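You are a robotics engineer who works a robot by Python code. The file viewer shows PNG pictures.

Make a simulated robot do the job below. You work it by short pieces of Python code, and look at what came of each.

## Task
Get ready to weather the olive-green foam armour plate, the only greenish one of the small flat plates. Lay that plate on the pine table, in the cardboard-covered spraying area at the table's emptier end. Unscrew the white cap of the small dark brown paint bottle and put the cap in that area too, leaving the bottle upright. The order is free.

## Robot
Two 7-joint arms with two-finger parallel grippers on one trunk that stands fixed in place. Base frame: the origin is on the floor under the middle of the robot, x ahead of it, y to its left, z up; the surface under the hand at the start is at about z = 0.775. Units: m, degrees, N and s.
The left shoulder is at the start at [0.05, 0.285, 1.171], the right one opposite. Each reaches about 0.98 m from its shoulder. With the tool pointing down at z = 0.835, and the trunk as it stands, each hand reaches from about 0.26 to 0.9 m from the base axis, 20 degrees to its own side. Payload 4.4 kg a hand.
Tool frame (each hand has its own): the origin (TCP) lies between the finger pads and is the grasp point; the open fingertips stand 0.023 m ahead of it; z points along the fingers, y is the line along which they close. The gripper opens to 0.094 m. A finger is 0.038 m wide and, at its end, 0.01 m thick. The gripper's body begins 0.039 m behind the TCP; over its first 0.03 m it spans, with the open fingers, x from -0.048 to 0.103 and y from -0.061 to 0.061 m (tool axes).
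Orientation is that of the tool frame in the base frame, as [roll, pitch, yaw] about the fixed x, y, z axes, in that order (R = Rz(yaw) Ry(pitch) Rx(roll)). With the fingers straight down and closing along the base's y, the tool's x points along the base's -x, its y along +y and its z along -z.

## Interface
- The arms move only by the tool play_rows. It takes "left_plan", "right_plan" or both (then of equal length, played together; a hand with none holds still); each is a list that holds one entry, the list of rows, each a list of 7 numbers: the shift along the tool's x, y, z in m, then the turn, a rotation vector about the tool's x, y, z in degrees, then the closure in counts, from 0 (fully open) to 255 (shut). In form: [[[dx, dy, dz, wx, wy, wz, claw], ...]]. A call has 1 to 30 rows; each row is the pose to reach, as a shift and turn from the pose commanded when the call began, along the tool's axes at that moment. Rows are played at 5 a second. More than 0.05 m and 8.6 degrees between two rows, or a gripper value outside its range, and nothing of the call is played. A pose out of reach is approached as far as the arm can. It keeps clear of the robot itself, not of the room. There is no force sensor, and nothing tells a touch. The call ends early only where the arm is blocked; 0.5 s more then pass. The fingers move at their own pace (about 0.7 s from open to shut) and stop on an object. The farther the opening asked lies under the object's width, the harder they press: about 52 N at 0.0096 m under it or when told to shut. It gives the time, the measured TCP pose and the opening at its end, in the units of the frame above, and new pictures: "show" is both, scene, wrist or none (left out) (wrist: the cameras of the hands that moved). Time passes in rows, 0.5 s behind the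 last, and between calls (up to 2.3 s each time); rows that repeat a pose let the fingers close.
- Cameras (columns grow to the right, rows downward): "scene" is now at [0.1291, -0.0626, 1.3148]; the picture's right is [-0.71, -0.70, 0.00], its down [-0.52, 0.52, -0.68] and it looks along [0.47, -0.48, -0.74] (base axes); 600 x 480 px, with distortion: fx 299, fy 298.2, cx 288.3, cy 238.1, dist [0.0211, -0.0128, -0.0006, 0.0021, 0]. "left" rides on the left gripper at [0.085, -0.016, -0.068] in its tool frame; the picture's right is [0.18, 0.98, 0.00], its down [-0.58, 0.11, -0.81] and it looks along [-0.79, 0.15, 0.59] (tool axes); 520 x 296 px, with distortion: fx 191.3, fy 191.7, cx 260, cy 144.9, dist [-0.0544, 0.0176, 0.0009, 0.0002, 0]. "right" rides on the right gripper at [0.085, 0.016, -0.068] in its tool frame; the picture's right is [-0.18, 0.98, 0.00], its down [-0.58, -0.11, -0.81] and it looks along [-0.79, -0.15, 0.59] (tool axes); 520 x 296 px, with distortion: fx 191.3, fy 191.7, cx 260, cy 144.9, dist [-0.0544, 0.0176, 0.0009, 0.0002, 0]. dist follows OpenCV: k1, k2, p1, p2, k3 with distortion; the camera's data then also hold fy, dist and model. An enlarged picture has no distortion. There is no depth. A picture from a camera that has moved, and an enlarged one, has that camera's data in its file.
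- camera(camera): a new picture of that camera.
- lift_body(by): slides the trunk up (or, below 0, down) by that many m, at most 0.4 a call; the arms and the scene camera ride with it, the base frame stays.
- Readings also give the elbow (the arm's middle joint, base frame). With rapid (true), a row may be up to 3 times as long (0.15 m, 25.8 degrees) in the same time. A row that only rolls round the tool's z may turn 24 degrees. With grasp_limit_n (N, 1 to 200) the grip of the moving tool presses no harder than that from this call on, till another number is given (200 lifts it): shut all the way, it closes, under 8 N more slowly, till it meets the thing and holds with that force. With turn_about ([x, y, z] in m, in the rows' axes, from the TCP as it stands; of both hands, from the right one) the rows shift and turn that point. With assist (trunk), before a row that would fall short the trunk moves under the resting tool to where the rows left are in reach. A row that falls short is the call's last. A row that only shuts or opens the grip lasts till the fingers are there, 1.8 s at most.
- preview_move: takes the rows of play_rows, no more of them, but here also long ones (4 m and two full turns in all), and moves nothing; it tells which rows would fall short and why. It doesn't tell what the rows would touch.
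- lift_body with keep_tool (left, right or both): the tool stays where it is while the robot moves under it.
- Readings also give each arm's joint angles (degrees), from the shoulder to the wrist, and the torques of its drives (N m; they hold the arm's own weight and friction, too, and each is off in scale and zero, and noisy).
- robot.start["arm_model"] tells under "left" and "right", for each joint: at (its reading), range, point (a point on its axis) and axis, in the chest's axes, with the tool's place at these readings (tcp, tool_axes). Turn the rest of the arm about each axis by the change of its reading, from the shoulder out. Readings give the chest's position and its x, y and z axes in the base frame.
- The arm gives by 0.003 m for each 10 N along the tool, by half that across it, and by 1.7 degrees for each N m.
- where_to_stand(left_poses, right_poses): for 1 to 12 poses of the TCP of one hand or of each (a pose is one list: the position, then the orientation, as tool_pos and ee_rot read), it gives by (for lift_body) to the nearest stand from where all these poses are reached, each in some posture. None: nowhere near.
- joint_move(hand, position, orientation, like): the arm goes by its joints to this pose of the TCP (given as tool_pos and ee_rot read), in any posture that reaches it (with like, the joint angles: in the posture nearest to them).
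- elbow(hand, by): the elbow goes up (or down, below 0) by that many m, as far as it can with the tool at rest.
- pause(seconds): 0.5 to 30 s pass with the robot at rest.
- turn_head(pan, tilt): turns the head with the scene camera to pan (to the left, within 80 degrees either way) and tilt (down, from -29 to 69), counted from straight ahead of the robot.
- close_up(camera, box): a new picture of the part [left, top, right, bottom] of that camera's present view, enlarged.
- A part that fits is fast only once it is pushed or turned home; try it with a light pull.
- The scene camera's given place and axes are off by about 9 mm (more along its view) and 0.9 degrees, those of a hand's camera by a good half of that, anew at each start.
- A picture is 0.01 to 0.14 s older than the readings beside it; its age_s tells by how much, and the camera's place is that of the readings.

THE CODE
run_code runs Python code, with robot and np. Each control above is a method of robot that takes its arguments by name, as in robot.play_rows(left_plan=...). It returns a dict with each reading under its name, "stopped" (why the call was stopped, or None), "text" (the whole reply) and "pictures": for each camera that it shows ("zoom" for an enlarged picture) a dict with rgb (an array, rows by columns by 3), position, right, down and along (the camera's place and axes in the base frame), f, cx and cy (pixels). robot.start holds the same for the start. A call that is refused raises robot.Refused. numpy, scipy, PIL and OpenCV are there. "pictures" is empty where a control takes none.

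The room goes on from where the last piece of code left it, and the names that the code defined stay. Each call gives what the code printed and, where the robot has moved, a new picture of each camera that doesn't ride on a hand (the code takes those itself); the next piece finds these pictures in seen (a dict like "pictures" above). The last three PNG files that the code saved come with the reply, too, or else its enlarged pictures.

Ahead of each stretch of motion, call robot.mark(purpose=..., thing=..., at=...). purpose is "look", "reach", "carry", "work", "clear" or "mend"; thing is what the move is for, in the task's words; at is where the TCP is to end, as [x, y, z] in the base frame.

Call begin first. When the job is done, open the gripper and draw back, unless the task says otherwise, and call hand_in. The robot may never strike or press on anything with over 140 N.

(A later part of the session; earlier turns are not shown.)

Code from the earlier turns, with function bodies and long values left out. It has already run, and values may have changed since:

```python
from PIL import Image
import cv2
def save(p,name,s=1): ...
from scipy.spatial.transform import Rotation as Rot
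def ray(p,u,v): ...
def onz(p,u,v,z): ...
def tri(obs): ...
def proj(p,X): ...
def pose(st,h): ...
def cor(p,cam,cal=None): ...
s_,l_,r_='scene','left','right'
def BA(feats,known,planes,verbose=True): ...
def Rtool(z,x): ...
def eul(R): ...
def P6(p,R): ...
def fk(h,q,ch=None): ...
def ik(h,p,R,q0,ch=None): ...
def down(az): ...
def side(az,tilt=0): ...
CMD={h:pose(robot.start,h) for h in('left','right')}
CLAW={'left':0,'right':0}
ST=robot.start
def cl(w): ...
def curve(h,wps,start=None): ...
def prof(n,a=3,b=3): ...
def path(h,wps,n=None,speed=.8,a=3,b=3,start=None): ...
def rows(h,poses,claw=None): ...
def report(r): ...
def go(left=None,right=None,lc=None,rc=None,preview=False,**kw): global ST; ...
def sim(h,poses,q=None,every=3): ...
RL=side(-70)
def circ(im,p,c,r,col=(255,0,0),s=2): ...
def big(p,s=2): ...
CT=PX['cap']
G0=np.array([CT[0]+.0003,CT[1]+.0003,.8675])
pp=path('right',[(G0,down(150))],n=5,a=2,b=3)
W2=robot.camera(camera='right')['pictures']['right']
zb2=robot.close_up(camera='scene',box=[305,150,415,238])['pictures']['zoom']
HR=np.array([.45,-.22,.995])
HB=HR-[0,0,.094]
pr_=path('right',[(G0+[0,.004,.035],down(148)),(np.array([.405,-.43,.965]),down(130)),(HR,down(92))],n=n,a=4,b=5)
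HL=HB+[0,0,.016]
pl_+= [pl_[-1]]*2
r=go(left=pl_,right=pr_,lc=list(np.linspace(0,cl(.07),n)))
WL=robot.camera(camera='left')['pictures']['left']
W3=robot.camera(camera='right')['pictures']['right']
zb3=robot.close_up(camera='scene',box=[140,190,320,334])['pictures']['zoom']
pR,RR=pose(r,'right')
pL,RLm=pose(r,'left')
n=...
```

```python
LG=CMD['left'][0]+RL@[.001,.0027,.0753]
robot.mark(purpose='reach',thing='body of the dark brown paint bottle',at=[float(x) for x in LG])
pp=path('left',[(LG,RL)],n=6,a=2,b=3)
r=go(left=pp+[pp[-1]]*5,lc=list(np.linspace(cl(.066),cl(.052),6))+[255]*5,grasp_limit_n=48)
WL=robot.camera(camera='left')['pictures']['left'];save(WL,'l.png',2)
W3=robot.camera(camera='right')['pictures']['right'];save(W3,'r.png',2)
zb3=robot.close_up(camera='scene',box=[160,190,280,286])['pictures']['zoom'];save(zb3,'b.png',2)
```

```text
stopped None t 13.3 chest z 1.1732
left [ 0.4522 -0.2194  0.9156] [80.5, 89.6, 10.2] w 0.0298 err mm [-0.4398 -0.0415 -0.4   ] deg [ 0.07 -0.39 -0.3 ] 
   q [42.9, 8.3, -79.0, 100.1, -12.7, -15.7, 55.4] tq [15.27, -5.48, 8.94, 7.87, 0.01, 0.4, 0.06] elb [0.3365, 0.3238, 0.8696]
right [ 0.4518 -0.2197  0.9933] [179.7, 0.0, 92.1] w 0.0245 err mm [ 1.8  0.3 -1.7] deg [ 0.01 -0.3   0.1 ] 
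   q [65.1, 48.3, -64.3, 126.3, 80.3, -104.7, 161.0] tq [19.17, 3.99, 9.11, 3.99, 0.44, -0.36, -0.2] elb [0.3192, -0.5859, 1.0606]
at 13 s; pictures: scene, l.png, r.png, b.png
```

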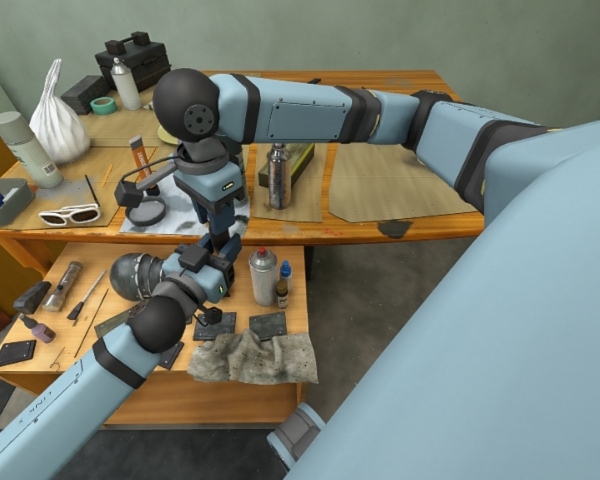

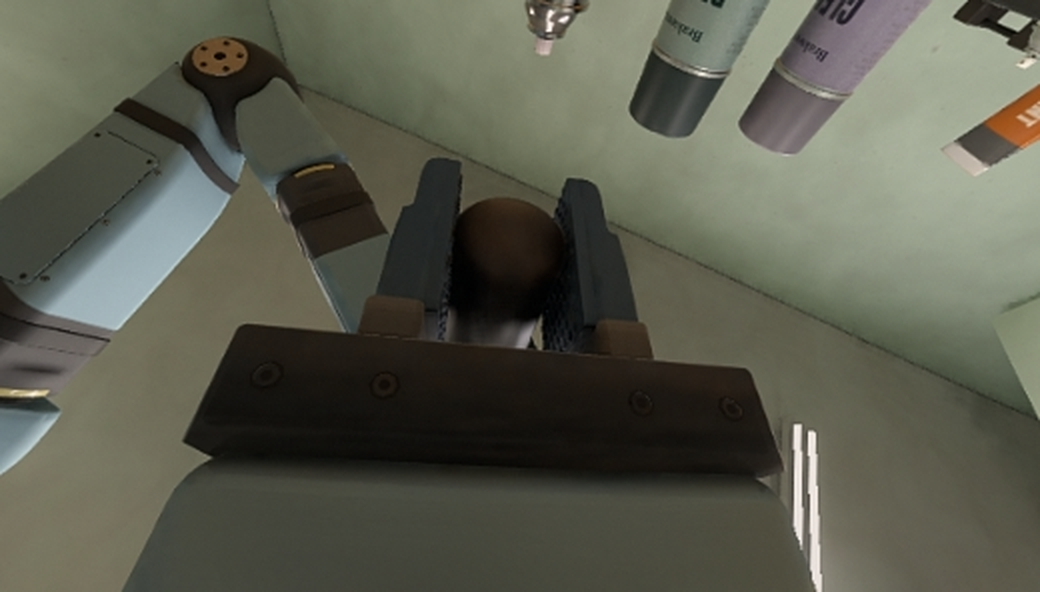

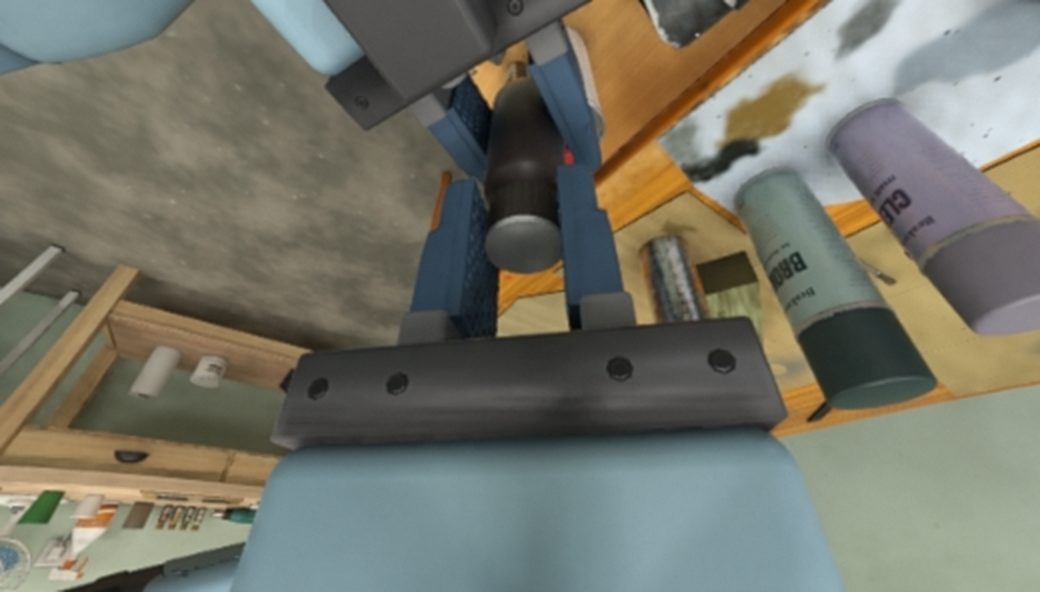

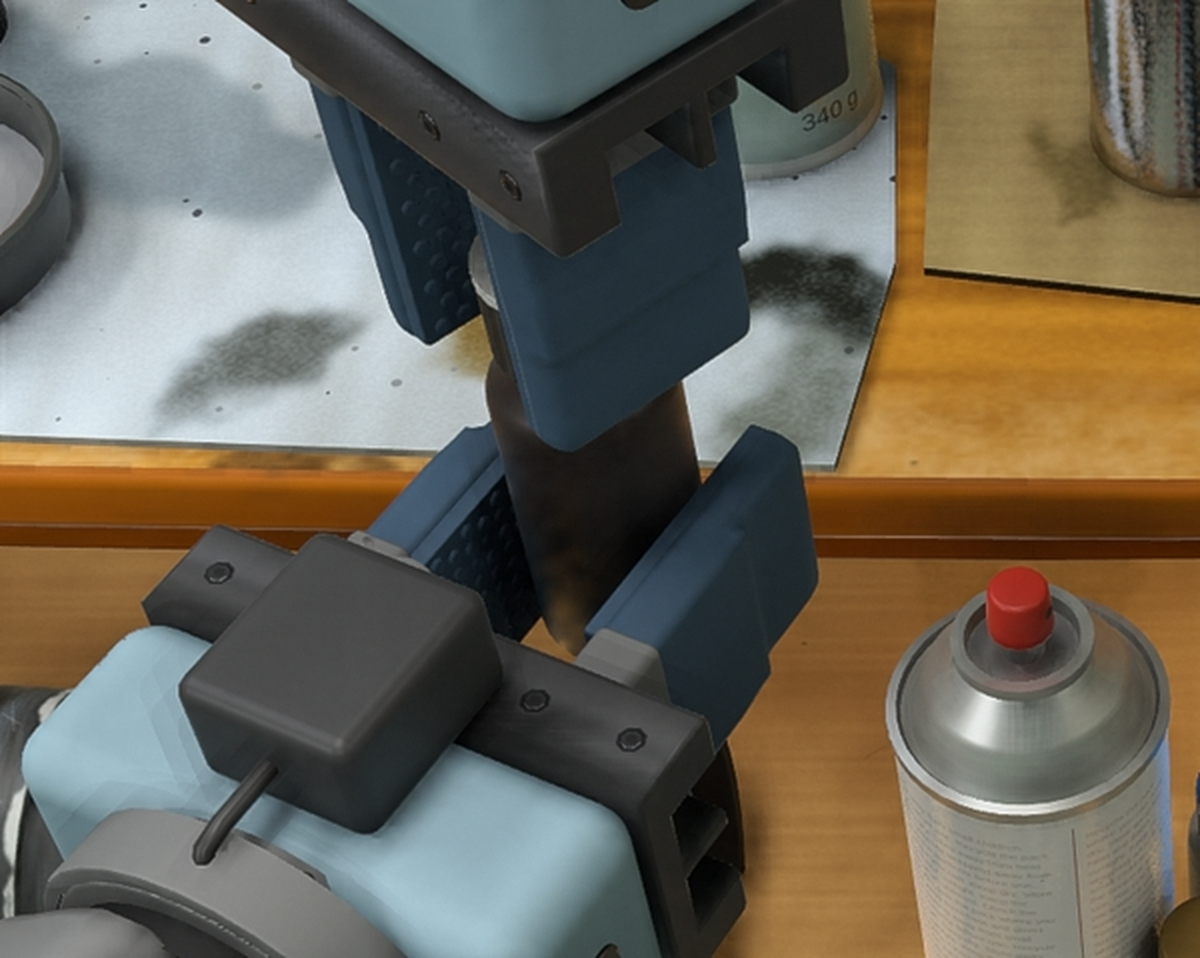

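```python
def roll(h,ang,rise,n,claw=None,preview=False,**kw):
    global ST
    u=prof(n,4,3);c=CLAW[h] if claw is None else claw
    cs=list(c) if np.ndim(c) else [c]*n
    rw=[[0.,0.,float(-rise*x),0.,0.,float(-ang*x),float(cc)] for x,cc in zip(u,cs)]
    if preview: print(robot.preview_move(**{h+'_plan':[rw]})['text']);return
    r=robot.play_rows(**{h+'_plan':[rw]},**kw);ST=r
    p,R=CMD[h];CMD[h]=(p-R[:,2]*rise,R@Rot.from_rotvec([0,0,-ang],degrees=True).as_matrix());CLAW[h]=cs[-1]
    if r['stopped']:print(r['text'])
    report(r);return r
roll('right',326,.003,22,preview=True)
```

```text
every row is in reach
at 13 s; pictures: scene
```

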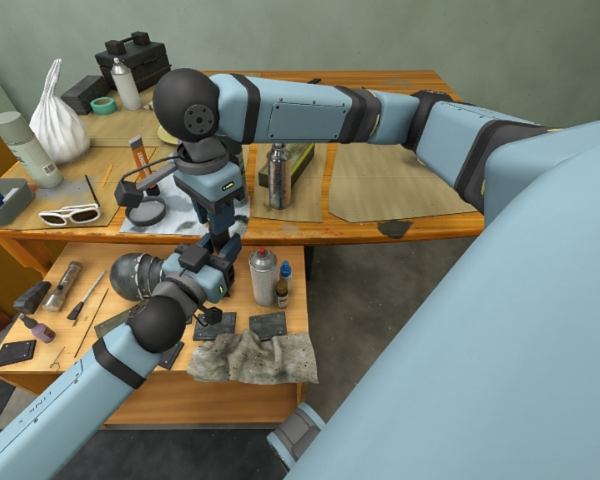

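```python
pre=r
robot.mark(purpose='work',thing='white cap: unscrew it',at=[float(x) for x in CMD['right'][0]+[0,0,.003]])
r=roll('right',326,.003,22)
W4=robot.camera(camera='right')['pictures']['right'];save(W4,'r.png',2)
zw4=robot.close_up(camera='right',box=[200,50,330,150])['pictures']['zoom'];save(zw4,'a.png',2)
zb4=robot.close_up(camera='scene',box=[160,190,280,286])['pictures']['zoom'];save(zb4,'b.png',2)
```

```text
stopped None t 18.2 chest z 1.1702
left [ 0.4524 -0.2197  0.9155] [87.5, 89.7, 17.4] w 0.0298 err mm [-0.2398 -0.3415 -0.5   ] deg [ 0.09 -0.29 -0.1 ] 
   q [43.1, 8.2, -79.0, 100.3, -12.4, -16.2, 55.5] tq [14.83, -5.12, 9.83, 8.32, -0.1, 0.46, 0.13] elb [0.3394, 0.3275, 0.868]
right [ 0.4501 -0.2223  0.9985] [-180.0, 0.1, 57.7] w 0.0245 err mm [ 0.1 -2.3  0.5] deg [-0.08  0.05 -0.3 ] 
   q [77.7, 50.9, -77.6, 126.3, 85.4, -96.8, -163.5] tq [19.34, 2.83, 9.65, 3.88, 0.43, -0.26, -0.05] elb [0.3258, -0.599, 1.1149]
at 18 s; pictures: scene, r.png, a.png, b.png
```

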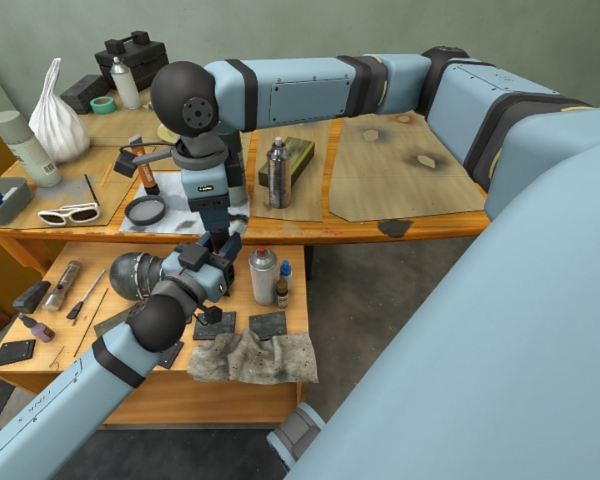

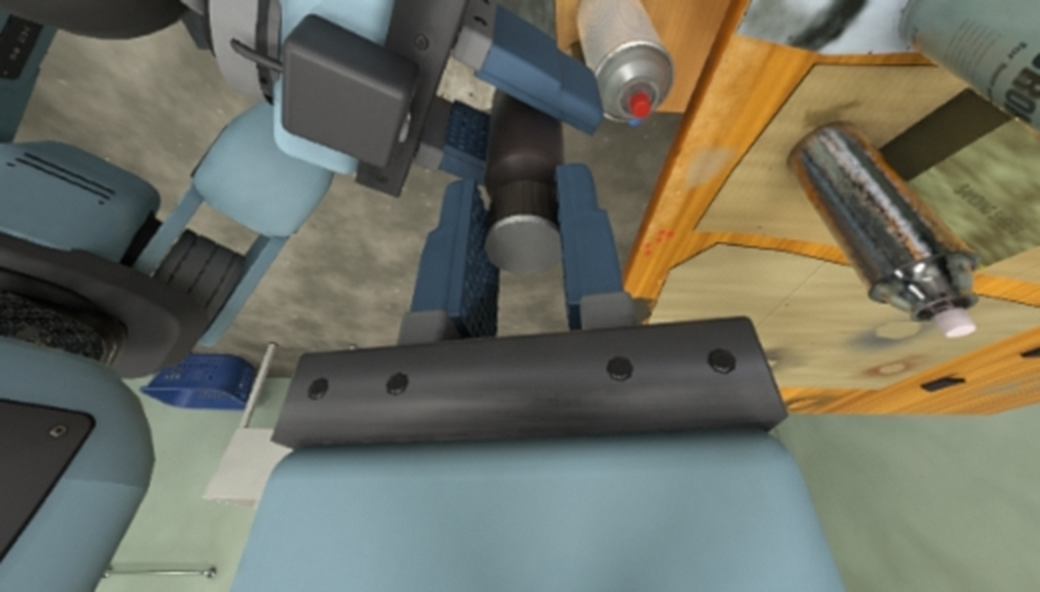

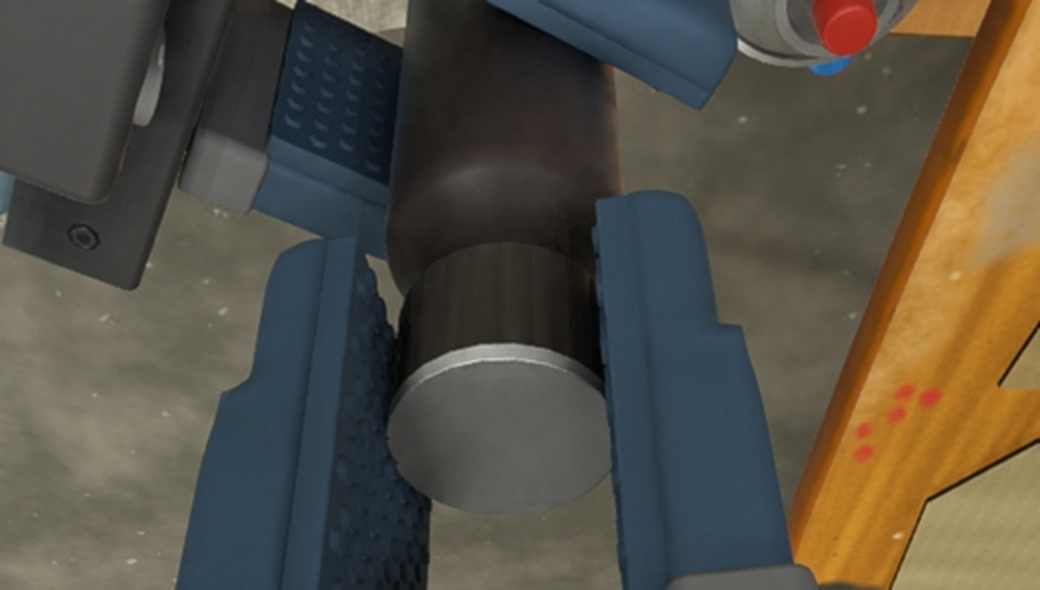

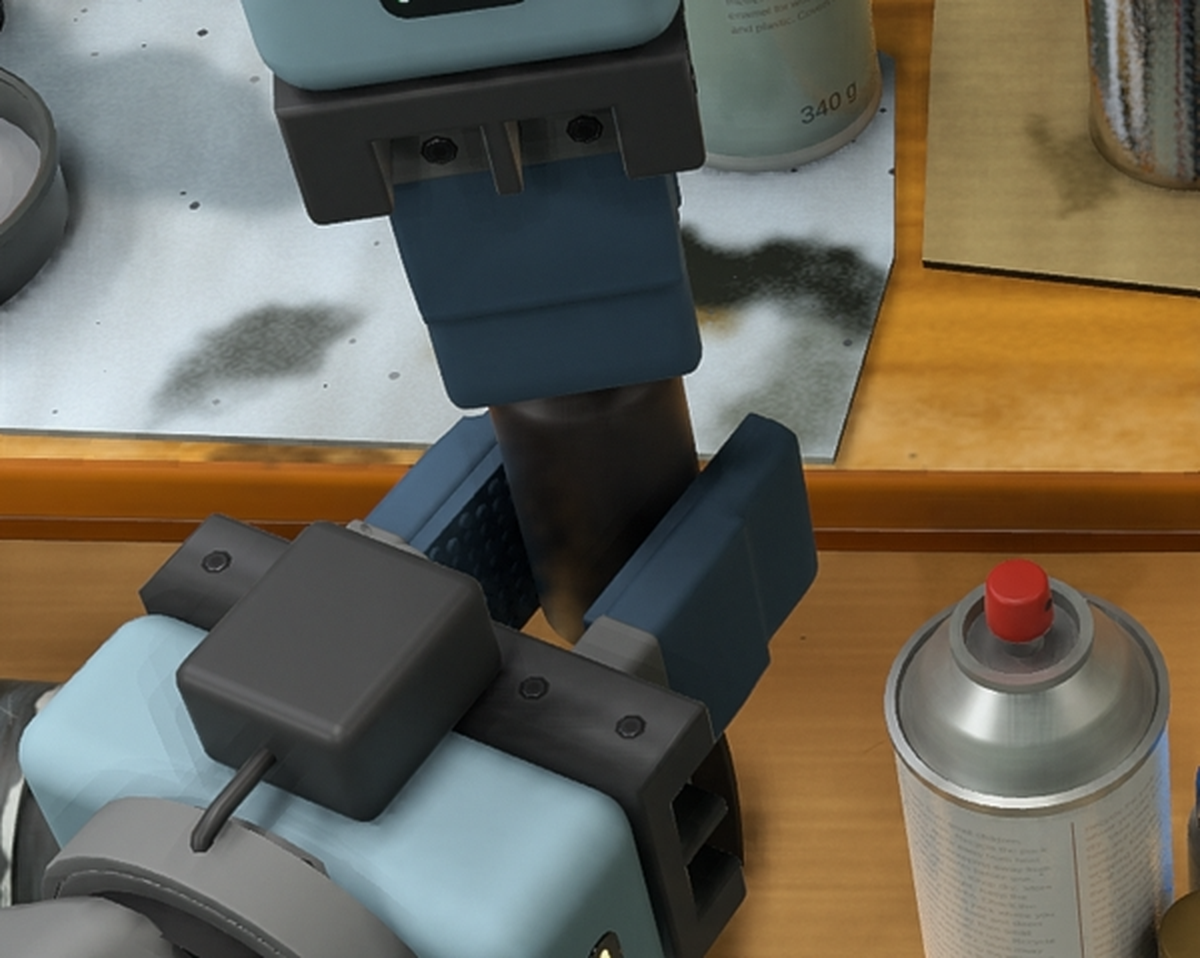

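```python
p,R=CMD['right']
robot.mark(purpose='work',thing='white cap: lift it off the neck',at=[float(x) for x in p+[0,0,.005]])
r=go(right=[(p+[0,0,.002],R),(p+[0,0,.005],R)])
zw5=robot.close_up(camera='right',box=[200,50,330,150])['pictures']['zoom'];save(zw5,'a.png',2)
```

```text
stopped None t 19.1 chest z 1.1702
left [ 0.4524 -0.2194  0.9156] [67.7, 89.8, -2.3] w 0.0298 err mm [-0.2398 -0.0415 -0.4   ] deg [-0.01 -0.2  -0.  ] 
   q [43.0, 8.2, -78.9, 100.3, -12.5, -16.1, 55.4] tq [15.26, -5.83, 9.31, 8.51, -0.02, 0.54, 0.18] elb [0.3379, 0.3277, 0.8665]
right [ 0.45   -0.2202  1.0027] [-180.0, 0.1, 57.7] w 0.0245 err mm [ 0.  -0.2 -0.3] deg [-0.08  0.05 -0.3 ] 
   q [78.0, 50.8, -77.3, 126.4, 85.9, -97.3, -163.3] tq [21.36, 1.34, 9.15, 2.91, 0.39, -0.25, -0.16] elb [0.3253, -0.5987, 1.1134]
at 19 s; pictures: scene, a.png
```

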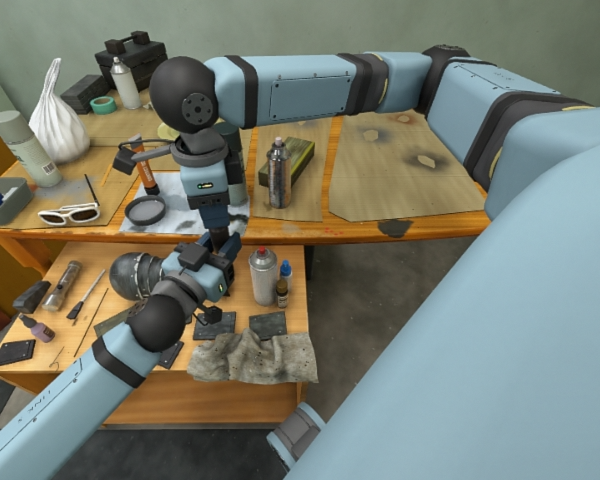

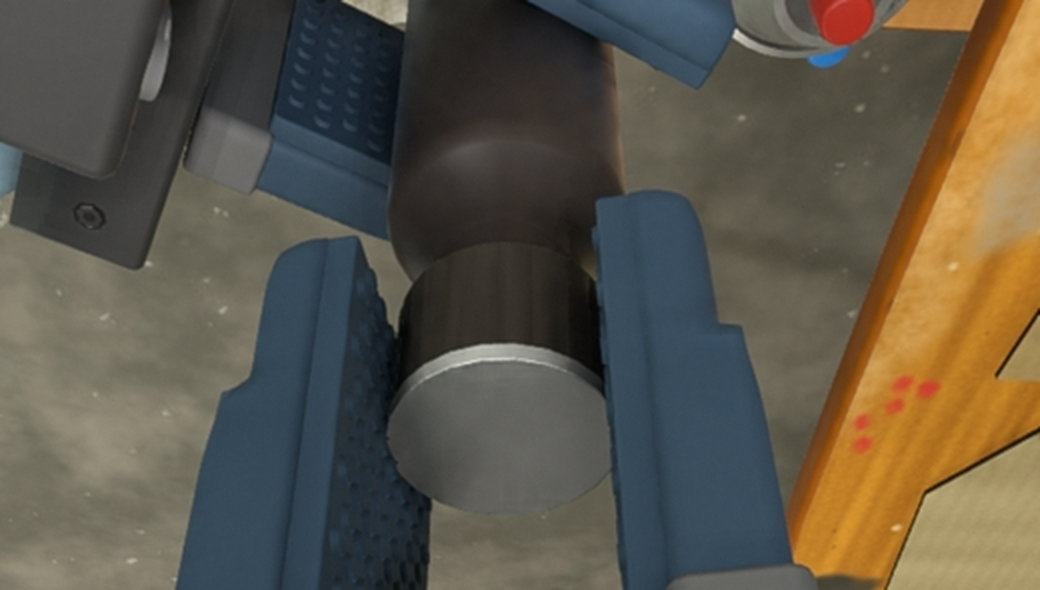

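```python
CP=np.array([.46,-.77,.8022])
p,R=CMD['right']
wp=[(p+[0,0,.022],down(58)),(np.array([.435,-.30,1.04]),down(30)),(np.array([.41,-.50,1.01]),down(-20)),(np.array([.445,-.72,.89]),down(-62)),(CP+[0,0,.03],down(-70)),(CP,down(-70))]
pp=path('right',wp,n=29,a=5,b=8)
print([round(np.linalg.norm(b[0]-a[0]),3) for a,b in zip(pp,pp[1:])])
sim('right',pp);go(right=pp,preview=True)
```

```text
[np.float64(0.013), np.float64(0.008), np.float64(0.009), np.float64(0.018), np.float64(0.024), np.float64(0.024), np.float64(0.022), np.float64(0.023), np.float64(0.024), np.float64(0.026), np.float64(0.027), np.float64(0.028), np.float64(0.028), np.float64(0.029), np.float64(0.032), np.float64(0.036), np.float64(0.037), np.float64(0.037), np.float64(0.037), np.float64(0.037), np.float64(0.036), np.float64(0.031), np.float64(0.026), np.float64(0.022), np.float64(0.017), np.float64(0.012), np.float64(0.008), np.float64(0.003)]
0 [ 0.45   -0.22    1.0082] [  78.   51.  -77.  127.   87.  -98. -163.] 0.0 elb [ 0.33 -0.6   1.12]
3 [ 0.4481 -0.2292  1.0326] [  80.   52.  -75.  127.   90.  -99. -156.] 0.0 elb [ 0.32 -0.6   1.13]
6 [ 0.436  -0.2936  1.04  ] [  80.   62.  -74.  129.   91.  -99. -145.] 0.0 elb [ 0.26 -0.65  1.14]
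9 [ 0.4243 -0.3615  1.0357] [  79.   73.  -73.  130.   92.  -97. -136.] 0.0 elb [ 0.19 -0.68  1.15]
12 [ 0.4132 -0.4394  1.0228] [  77.   84.  -74.  128.   91.  -93. -130.] 0.0 elb [ 0.11 -0.7   1.16]
15 [ 0.4109 -0.5256  1.0028] [  75.   92.  -76.  122.   90.  -89. -125.] 0.0 elb [ 0.05 -0.71  1.18]
18 [ 0.4245 -0.6241  0.9565] [  72.   95.  -80.  109.   89.  -81. -122.] 0.0 elb [ 0.04 -0.71  1.18]
21 [ 0.4434 -0.713   0.8958] [  68.   92.  -84.   93.   90.  -74. -118.] 0.0 elb [ 0.06 -0.71  1.17]
24 [ 0.4593 -0.7679  0.8425] [  65.   86.  -87.   80.   92.  -68. -118.] 0.0 elb [ 0.09 -0.7   1.15]
27 [ 0.46   -0.77    0.8054] [  62.   84.  -89.   77.   93.  -64. -118.] 0.0 elb [ 0.11 -0.7   1.14]
28 [ 0.46   -0.77    0.8022] [  62.   84.  -89.   77.   93.  -64. -118.] 0.0 elb [ 0.11 -0.7   1.14]
every row is in reach
at 19 s; pictures: scene
```

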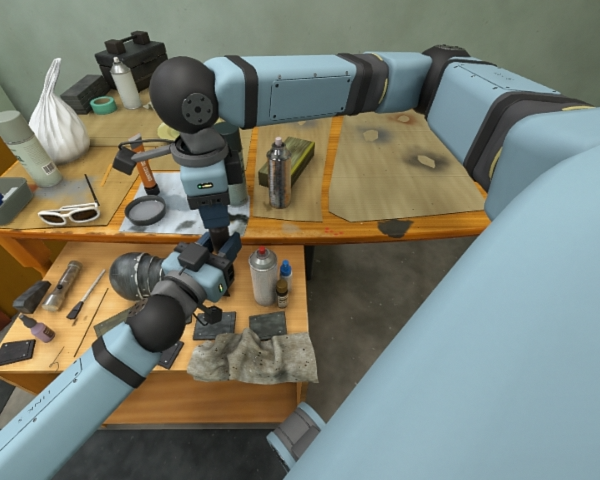

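```python
robot.mark(purpose='carry',thing='white cap, to the cardboard spraying area',at=[float(x) for x in CP])
r=go(right=pp)
W6=robot.camera(camera='right')['pictures']['right'];save(W6,'r.png',2)
q=proj(cor(robot.camera(camera='scene')['pictures']['scene'],s_),CP-[0,0,.02]);print(q)
zb6=robot.close_up(camera='scene',box=[int(q[0]-40),int(q[1]-40),int(q[0]+40),int(q[1]+24)])['pictures']['zoom'];save(zb6,'a.png',2)
zb7=robot.close_up(camera='scene',box=[170,190,280,278])['pictures']['zoom'];save(zb7,'b.png',2)
```

```text
stopped None t 25.2 chest z 1.1719
left [ 0.4527 -0.2191  0.9157] [26.1, 89.9, -44.0] w 0.0298 err mm [ 0.0602  0.2585 -0.3   ] deg [-0.07 -0.07 -0.1 ] 
   q [43.3, 8.3, -79.3, 100.1, -13.7, -16.0, 57.1] tq [15.15, -8.09, 8.3, 9.55, -0.11, 0.78, 0.0] elb [0.3391, 0.3263, 0.8687]
right [ 0.4588 -0.7709  0.8039] [-179.9, -0.2, -70.2] w 0.0245 err mm [-1.2 -0.9  1.7] deg [-0.15 -0.16 -0.2 ] 
   q [59.7, 83.9, -86.1, 76.5, 93.1, -63.6, -118.1] tq [10.96, 13.15, 8.47, 1.31, 0.16, -0.18, -0.21] elb [0.1068, -0.7, 1.1409]
[378.8214 174.3599]
at 25 s; pictures: scene, r.png, a.png, b.png
```

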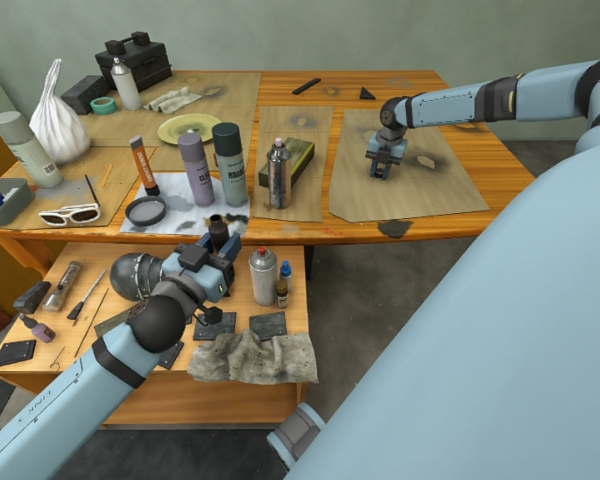

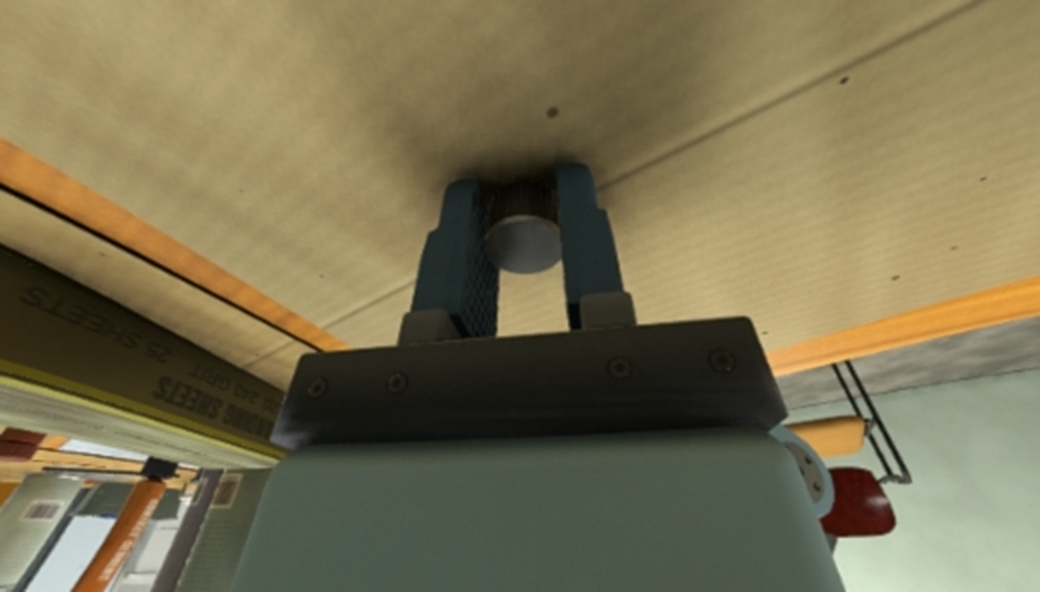

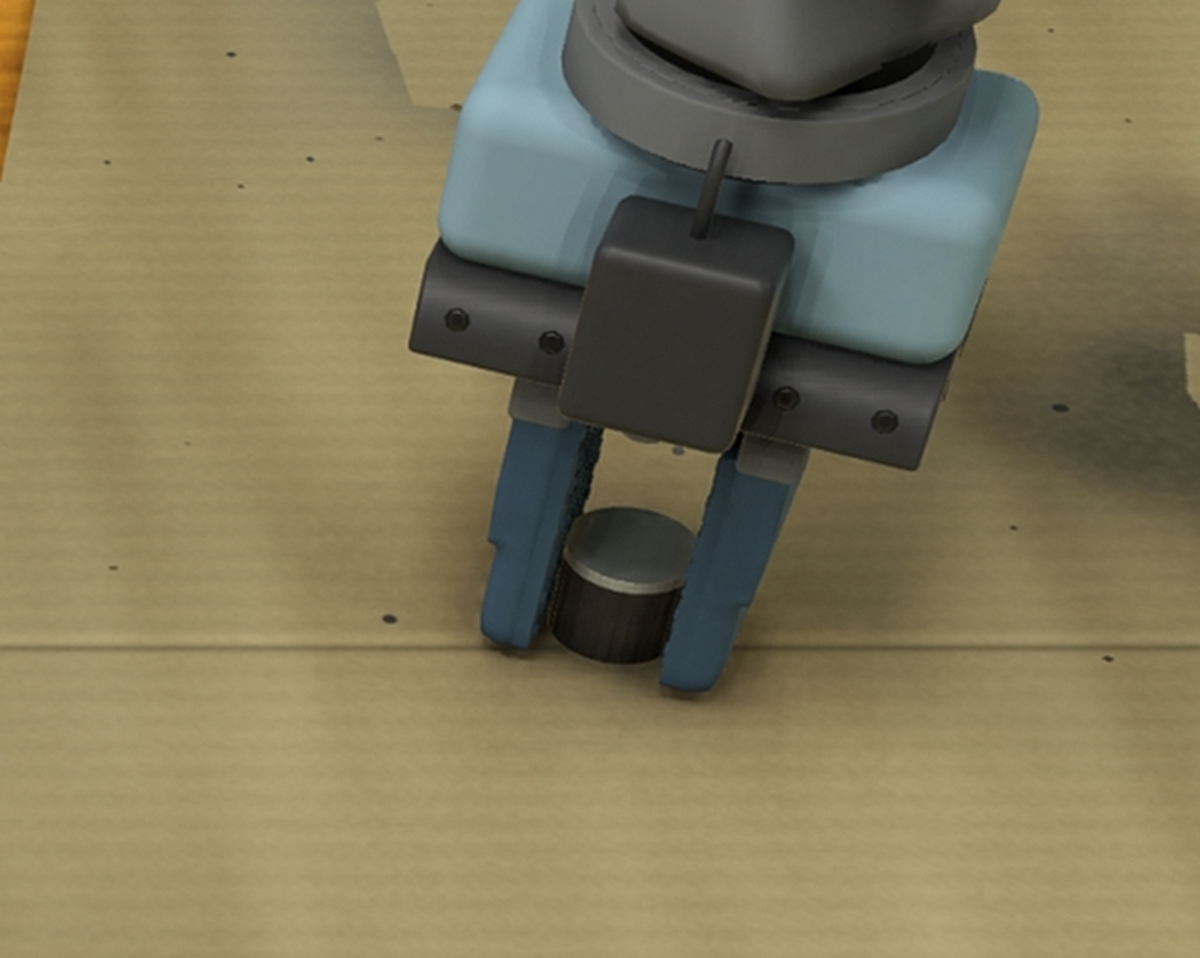

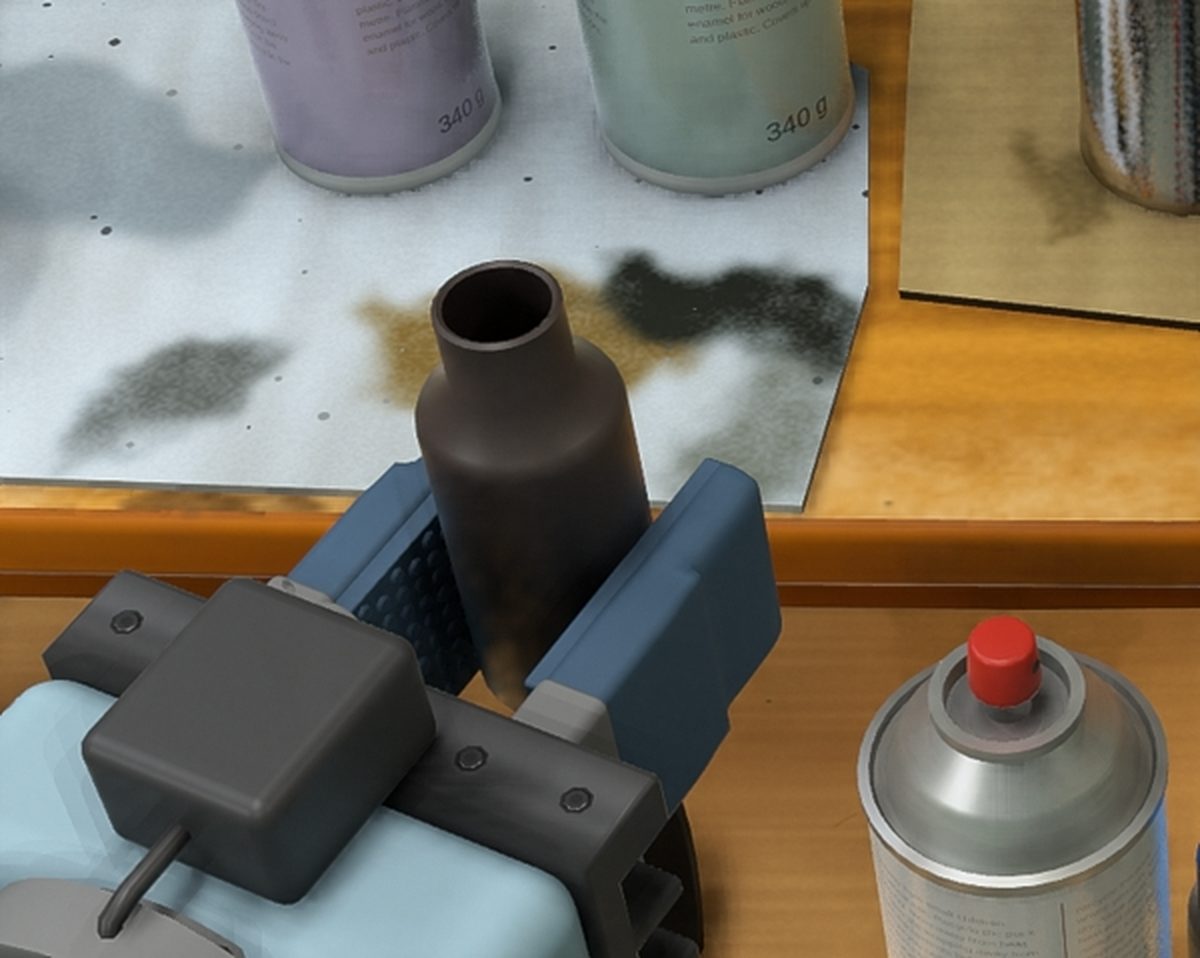

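```python
p,R=CMD['right']
robot.mark(purpose='clear',thing='white cap',at=[float(x) for x in p+[0,0,.035]])
r=go(right=[(p,R),(p,R),(p,R),(p+[0,0,.006],R),(p+[0,0,.018],R),(p+[0,0,.035],R)],rc=[cl(.036),cl(.05),cl(.06),cl(.06),cl(.06),cl(.06)])
pL=pose(r,'left')[0]
RG=np.array([pL[0]-.0003,pL[1]-.0003,.9635])
wp=[(np.array([.435,-.68,.93]),down(-70)),(np.array([.415,-.50,1.01]),down(-70)),(np.array([.44,-.29,1.04]),down(-70)),(RG+[0,0,.055],down(-70)),(RG,down(-70))]
pp=path('right',wp,speed=.85,a=3,b=7);print(len(pp))
for x in pp[-9:]:print(x[0])
go(right=pp,preview=True)
```

```text
stopped None t 27.7 chest z 1.1718
left [ 0.4542 -0.2195  0.9159] [25.5, 89.9, -44.6] w 0.0298 err mm [ 1.5602 -0.1415 -0.1   ] deg [-0.07 -0.07 -0.1 ] 
   q [43.3, 8.3, -79.3, 100.1, -13.7, -16.0, 57.1] tq [15.25, -7.85, 8.2, 9.78, -0.08, 0.69, -0.03] elb [0.3391, 0.3263, 0.8687]
right [ 0.4575 -0.7723  0.8375] [-179.9, -0.2, -70.1] w 0.0597 err mm [-2.5 -2.3  0.3] deg [-0.15 -0.16 -0.1 ] 
   q [61.4, 86.1, -83.8, 79.0, 92.4, -67.6, -117.6] tq [11.94, 13.17, 9.79, 0.6, -0.09, -0.12, -0.06] elb [0.094, -0.7039, 1.1506]
21
[ 0.4302 -0.3511  1.0365]
[ 0.4368 -0.3104  1.0396]
[ 0.4433 -0.2714  1.0386]
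[ 0.4498 -0.2392  1.0315]
[ 0.4539 -0.2198  1.0155]
[ 0.4539 -0.2198  0.9936]
[ 0.4539 -0.2198  0.9777]
[ 0.4539 -0.2198  0.9676]
[ 0.4539 -0.2198  0.9635]
every row is in reach
at 28 s; pictures: scene
```

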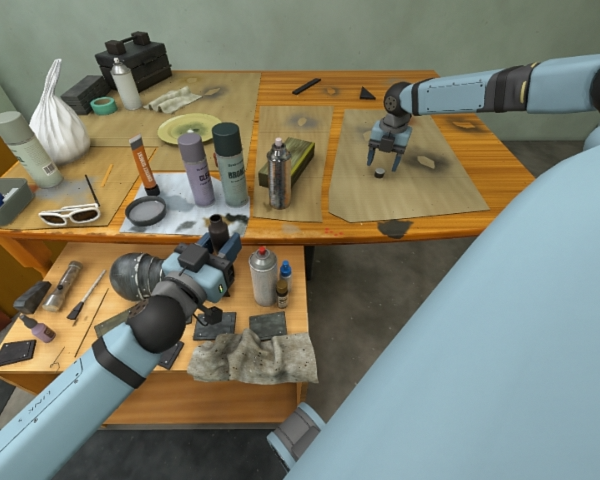

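```python
RG=np.array([.4525,-.2196,.9635])
wp=[(np.array([.435,-.68,.93]),down(-70)),(np.array([.415,-.50,1.01]),down(-70)),(np.array([.44,-.29,1.04]),down(-70)),(RG+[0,0,.055],down(-70)),(RG,down(-70))]
pp=path('right',wp,speed=.85,a=3,b=8)
robot.mark(purpose='reach',thing='open dark brown paint bottle',at=[float(x) for x in RG])
r=go(right=pp,rc=[cl(.06)]*(len(pp)-3)+[cl(.056),cl(.052),cl(.05)])
W7=robot.camera(camera='right')['pictures']['right'];save(W7,'r.png',2)
zb7=robot.close_up(camera='scene',box=[170,190,280,278])['pictures']['zoom'];save(zb7,'b.png',2)
```

```text
stopped None t 32.9 chest z 1.1737
left [ 0.4542 -0.2196  0.9159] [29.5, 89.9, -40.6] w 0.0297 err mm [ 1.5602 -0.2415 -0.1   ] deg [-0.07 -0.08 -0.1 ] 
   q [43.2, 8.3, -79.3, 100.0, -13.7, -15.9, 57.1] tq [15.04, -7.73, 8.2, 9.42, -0.07, 0.74, -0.01] elb [0.3394, 0.3265, 0.8699]
right [ 0.452  -0.2235  0.963 ] [-179.8, 0.2, -70.2] w 0.05 err mm [-0.5 -3.9 -0.5] deg [ 0.26 -0.12 -0.2 ] 
   q [74.1, 51.1, -79.6, 125.7, 80.7, -93.9, -36.6] tq [20.2, 2.08, 9.98, 3.26, 0.0, -0.07, -0.19] elb [0.3161, -0.5979, 1.0995]
at 33 s; pictures: scene, r.png, b.png
```

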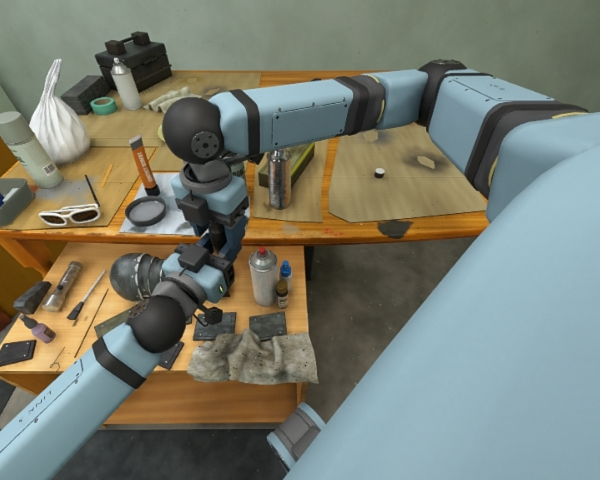

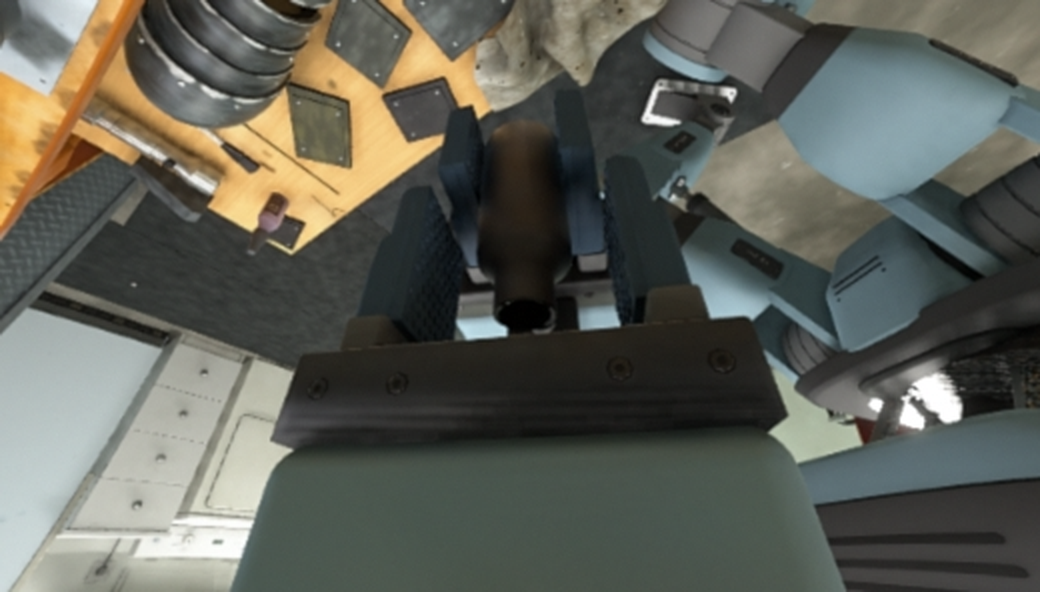

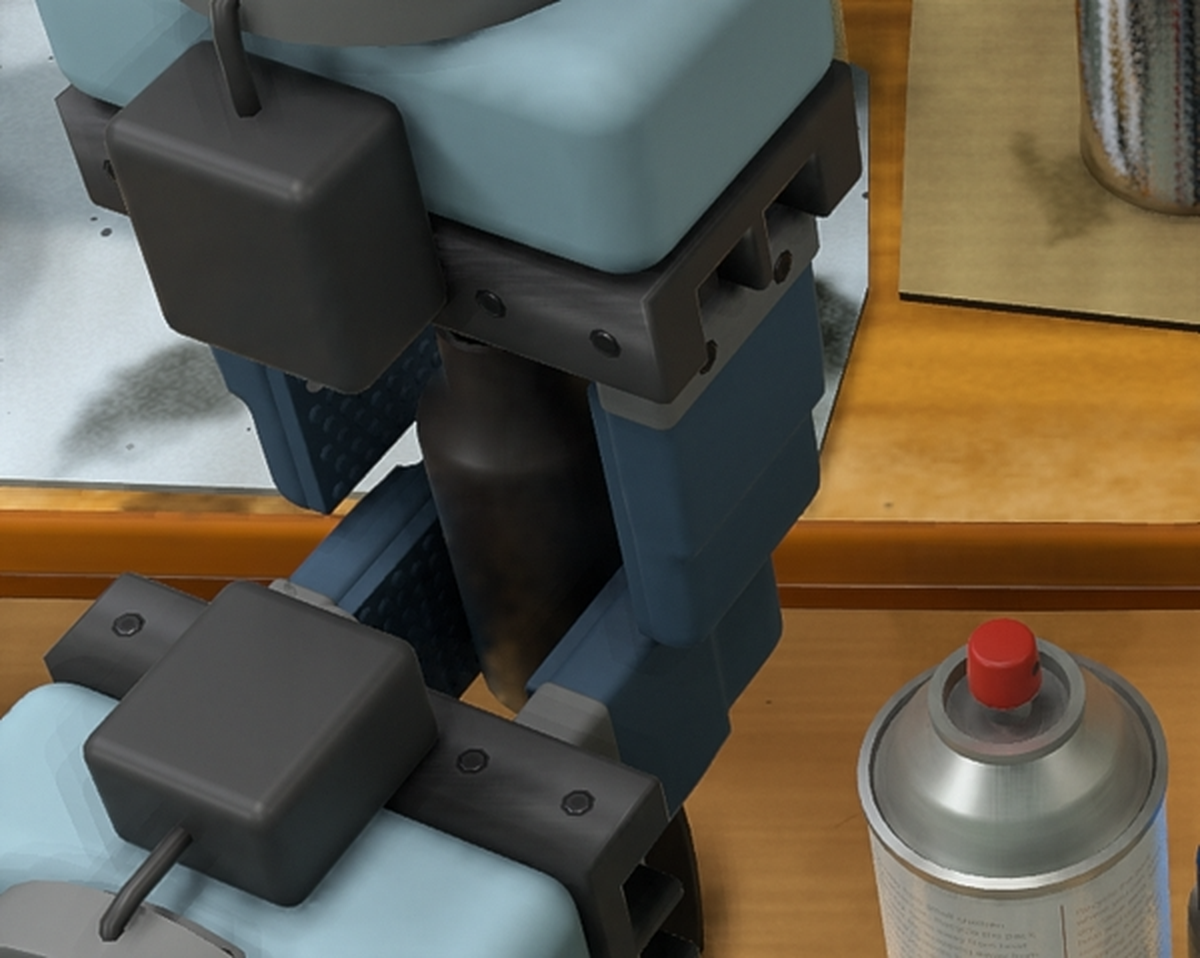

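```python
zw7=robot.close_up(camera='right',box=[170,30,360,180])['pictures']['zoom']
pR,RR=pose(r,'right');pL,RLm=pose(r,'left')
ax=np.array([.4528,-.2196,0])
im=(255*(big(zw7)/255.)**.6).astype('uint8');q=cor(zw7,r_)
circ(im,q,ax+[0,0,.982],.0095);circ(im,q,ax+[0,0,.958],.0155,(0,255,255));circ(im,q,ax+[0,0,.9],.0155,(255,255,0))
for sx in(-1,1):
    for y in(-.025,.025):
        u=proj(q,pR+RR@[sx*.019,y,.023])*2;cv2.circle(im,(int(u[0]),int(u[1])),2,(255,0,255),-1)
Image.fromarray(im).save('a.png');print(RR.T@(ax-pR))
```

```text
[-0.      0.0013  0.963 ]
at 33 s; pictures: a.png
```

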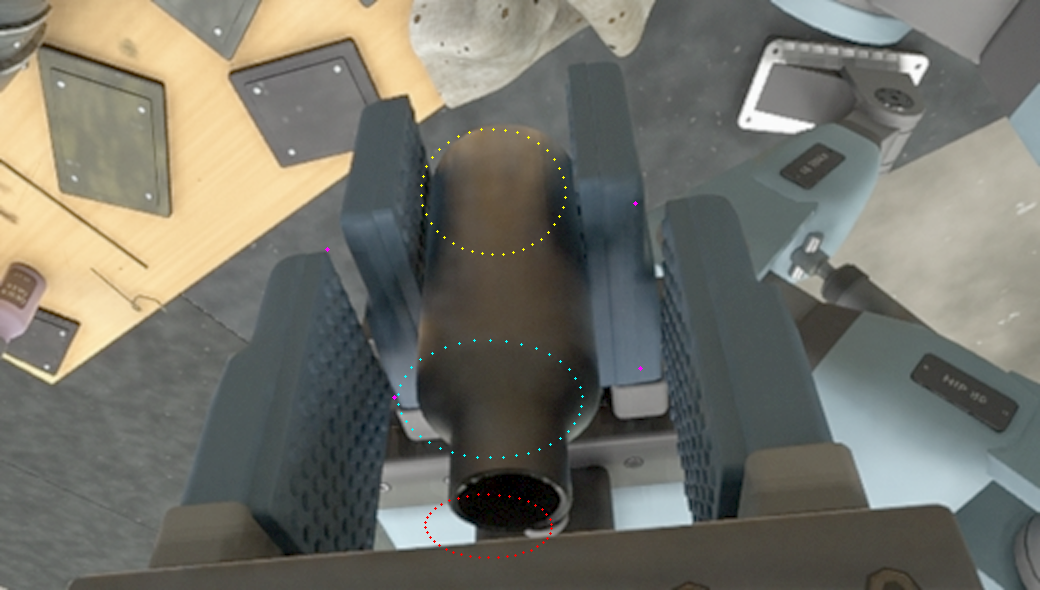

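```python
p,R=CMD['right']
robot.mark(purpose='reach',thing='open dark brown paint bottle',at=[float(x) for x in p])
r=go(right=[(p,R)],rc=255,grasp_limit_n=30)
W8=robot.camera(camera='right')['pictures']['right'];save(W8,'r.png',2)
```

```text
stopped None t 34.3 chest z 1.1737
left [ 0.4538 -0.2192  0.9159] [-18.2, 89.8, -88.2] w 0.0297 err mm [ 1.1602  0.1585 -0.1   ] deg [-0.2  -0.01 -0.  ] 
   q [43.1, 8.3, -79.2, 100.1, -13.8, -15.8, 57.1] tq [15.42, -7.43, 9.02, 9.04, -0.22, 0.64, -0.08] elb [0.3394, 0.3265, 0.8699]
right [ 0.4525 -0.221   0.9622] [-180.0, 0.1, -69.9] w 0.0297 err mm [ 0.  -1.4 -1.3] deg [0.09 0.03 0.1 ] 
   q [74.1, 50.9, -79.7, 125.6, 80.7, -94.1, -36.5] tq [20.35, 1.49, 9.36, 4.37, 0.33, 0.02, -0.13] elb [0.3239, -0.599, 1.0993]
at 34 s; pictures: scene, r.png
```

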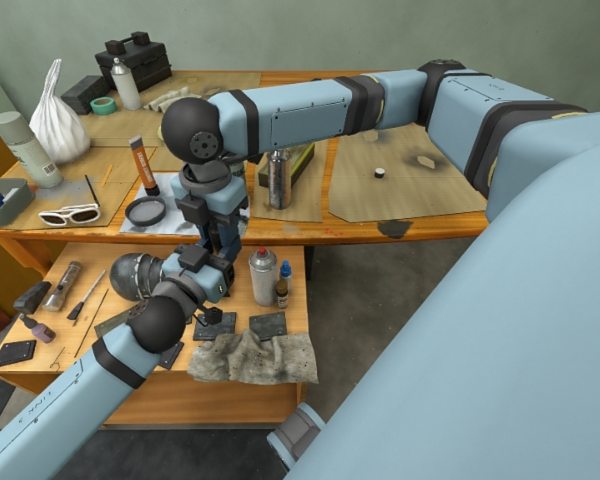

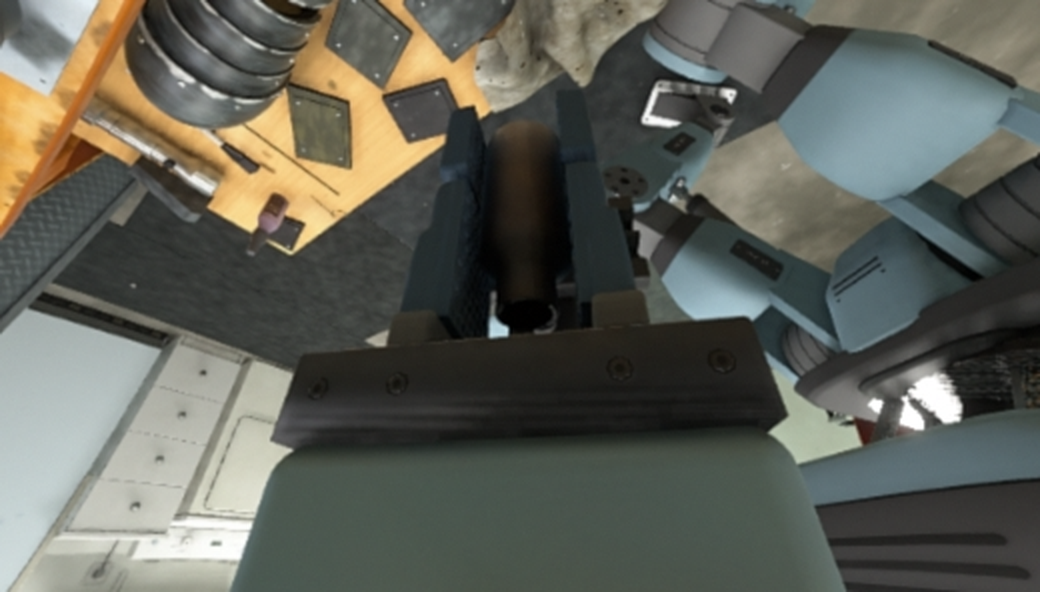

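```python
BP=np.array([.3885,-.539,.8368])
n=22
pr_=path('right',[(np.array([.44,-.27,.966]),down(-66)),(np.array([.397,-.42,.945]),down(-42)),(BP+[0,.004,.04],down(-18)),(BP,down(-16))],n=n,a=5,b=8)
LR=np.array([.50,.24,1.0]);RLR=side(-30,20)
pl_=path('left',[(LG-RL[:,2]*.08+[0,0,.002],RL),(LR,RLR)],n=18,a=3,b=4);pl_+=[pl_[-1]]*(n-18)
sim('left',pl_);sim('right',pr_)
go(left=pl_,right=pr_,preview=True)
```

```text
0 [ 0.4494 -0.2125  0.916 ] [ 43.   9. -79. 101. -14. -16.  57.] 0.0 elb [0.34 0.33 0.87]
3 [ 0.4253 -0.1367  0.9183] [ 40.  20. -79. 113. -14. -18.  57.] 0.0 elb [0.31 0.41 0.87]
6 [ 0.4269 -0.0391  0.9277] [ 38.  32. -76. 124. -13. -28.  58.] 0.0 elb [0.28 0.49 0.89]
9 [0.4362 0.0568 0.9455] [ 38.  44. -72. 133.  -9. -36.  61.] 0.0 elb [0.25 0.56 0.93]
12 [0.4589 0.1489 0.9698] [ 40.  57. -67. 138.  -1. -39.  64.] 0.0 elb [0.21 0.63 0.99]
15 [0.491  0.2236 0.9941] [ 45.  67. -65. 137.   8. -40.  64.] 0.0 elb [0.18 0.66 1.05]
18 [0.5  0.24 1.  ] [ 47.  68. -65. 137.  11. -39.  64.] 0.0 elb [0.18 0.67 1.06]
21 [0.5  0.24 1.  ] [ 47.  68. -65. 137.  11. -39.  64.] 0.0 elb [0.18 0.67 1.06]
0 [ 0.4517 -0.223   0.9638] [ 74.  51. -80. 126.  81. -94. -37.] 0.0 elb [ 0.32 -0.6   1.1 ]
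3 [ 0.442  -0.2622  0.9659] [ 74.  58. -79. 128.  81. -93. -44.] 0.0 elb [ 0.28 -0.63  1.11]
6 [ 0.4203 -0.3321  0.9617] [ 73.  70. -79. 131.  82. -90. -63.] 0.0 elb [ 0.21 -0.67  1.13]
9 [ 0.3997 -0.4028  0.949 ] [ 71.  81. -80. 131.  82. -85. -85.] 0.0 elb [ 0.13 -0.7   1.15]
12 [ 0.3922 -0.4734  0.9273] [  68.   89.  -82.  127.   81.  -79. -108.] 0.0 elb [ 0.07 -0.71  1.16]
15 [ 0.3887 -0.5286  0.8901] [  65.   93.  -85.  122.   80.  -73. -128.] 0.0 elb [ 0.05 -0.71  1.17]
18 [ 0.3885 -0.5383  0.8527] [  63.   91.  -88.  119.   78.  -68. -133.] 0.0 elb [ 0.06 -0.71  1.17]
21 [ 0.3885 -0.539   0.8368] [  62.   90.  -89.  118.   77.  -66. -134.] 0.0 elb [ 0.06 -0.71  1.16]
every row is in reach
at 34 s; pictures: scene
```

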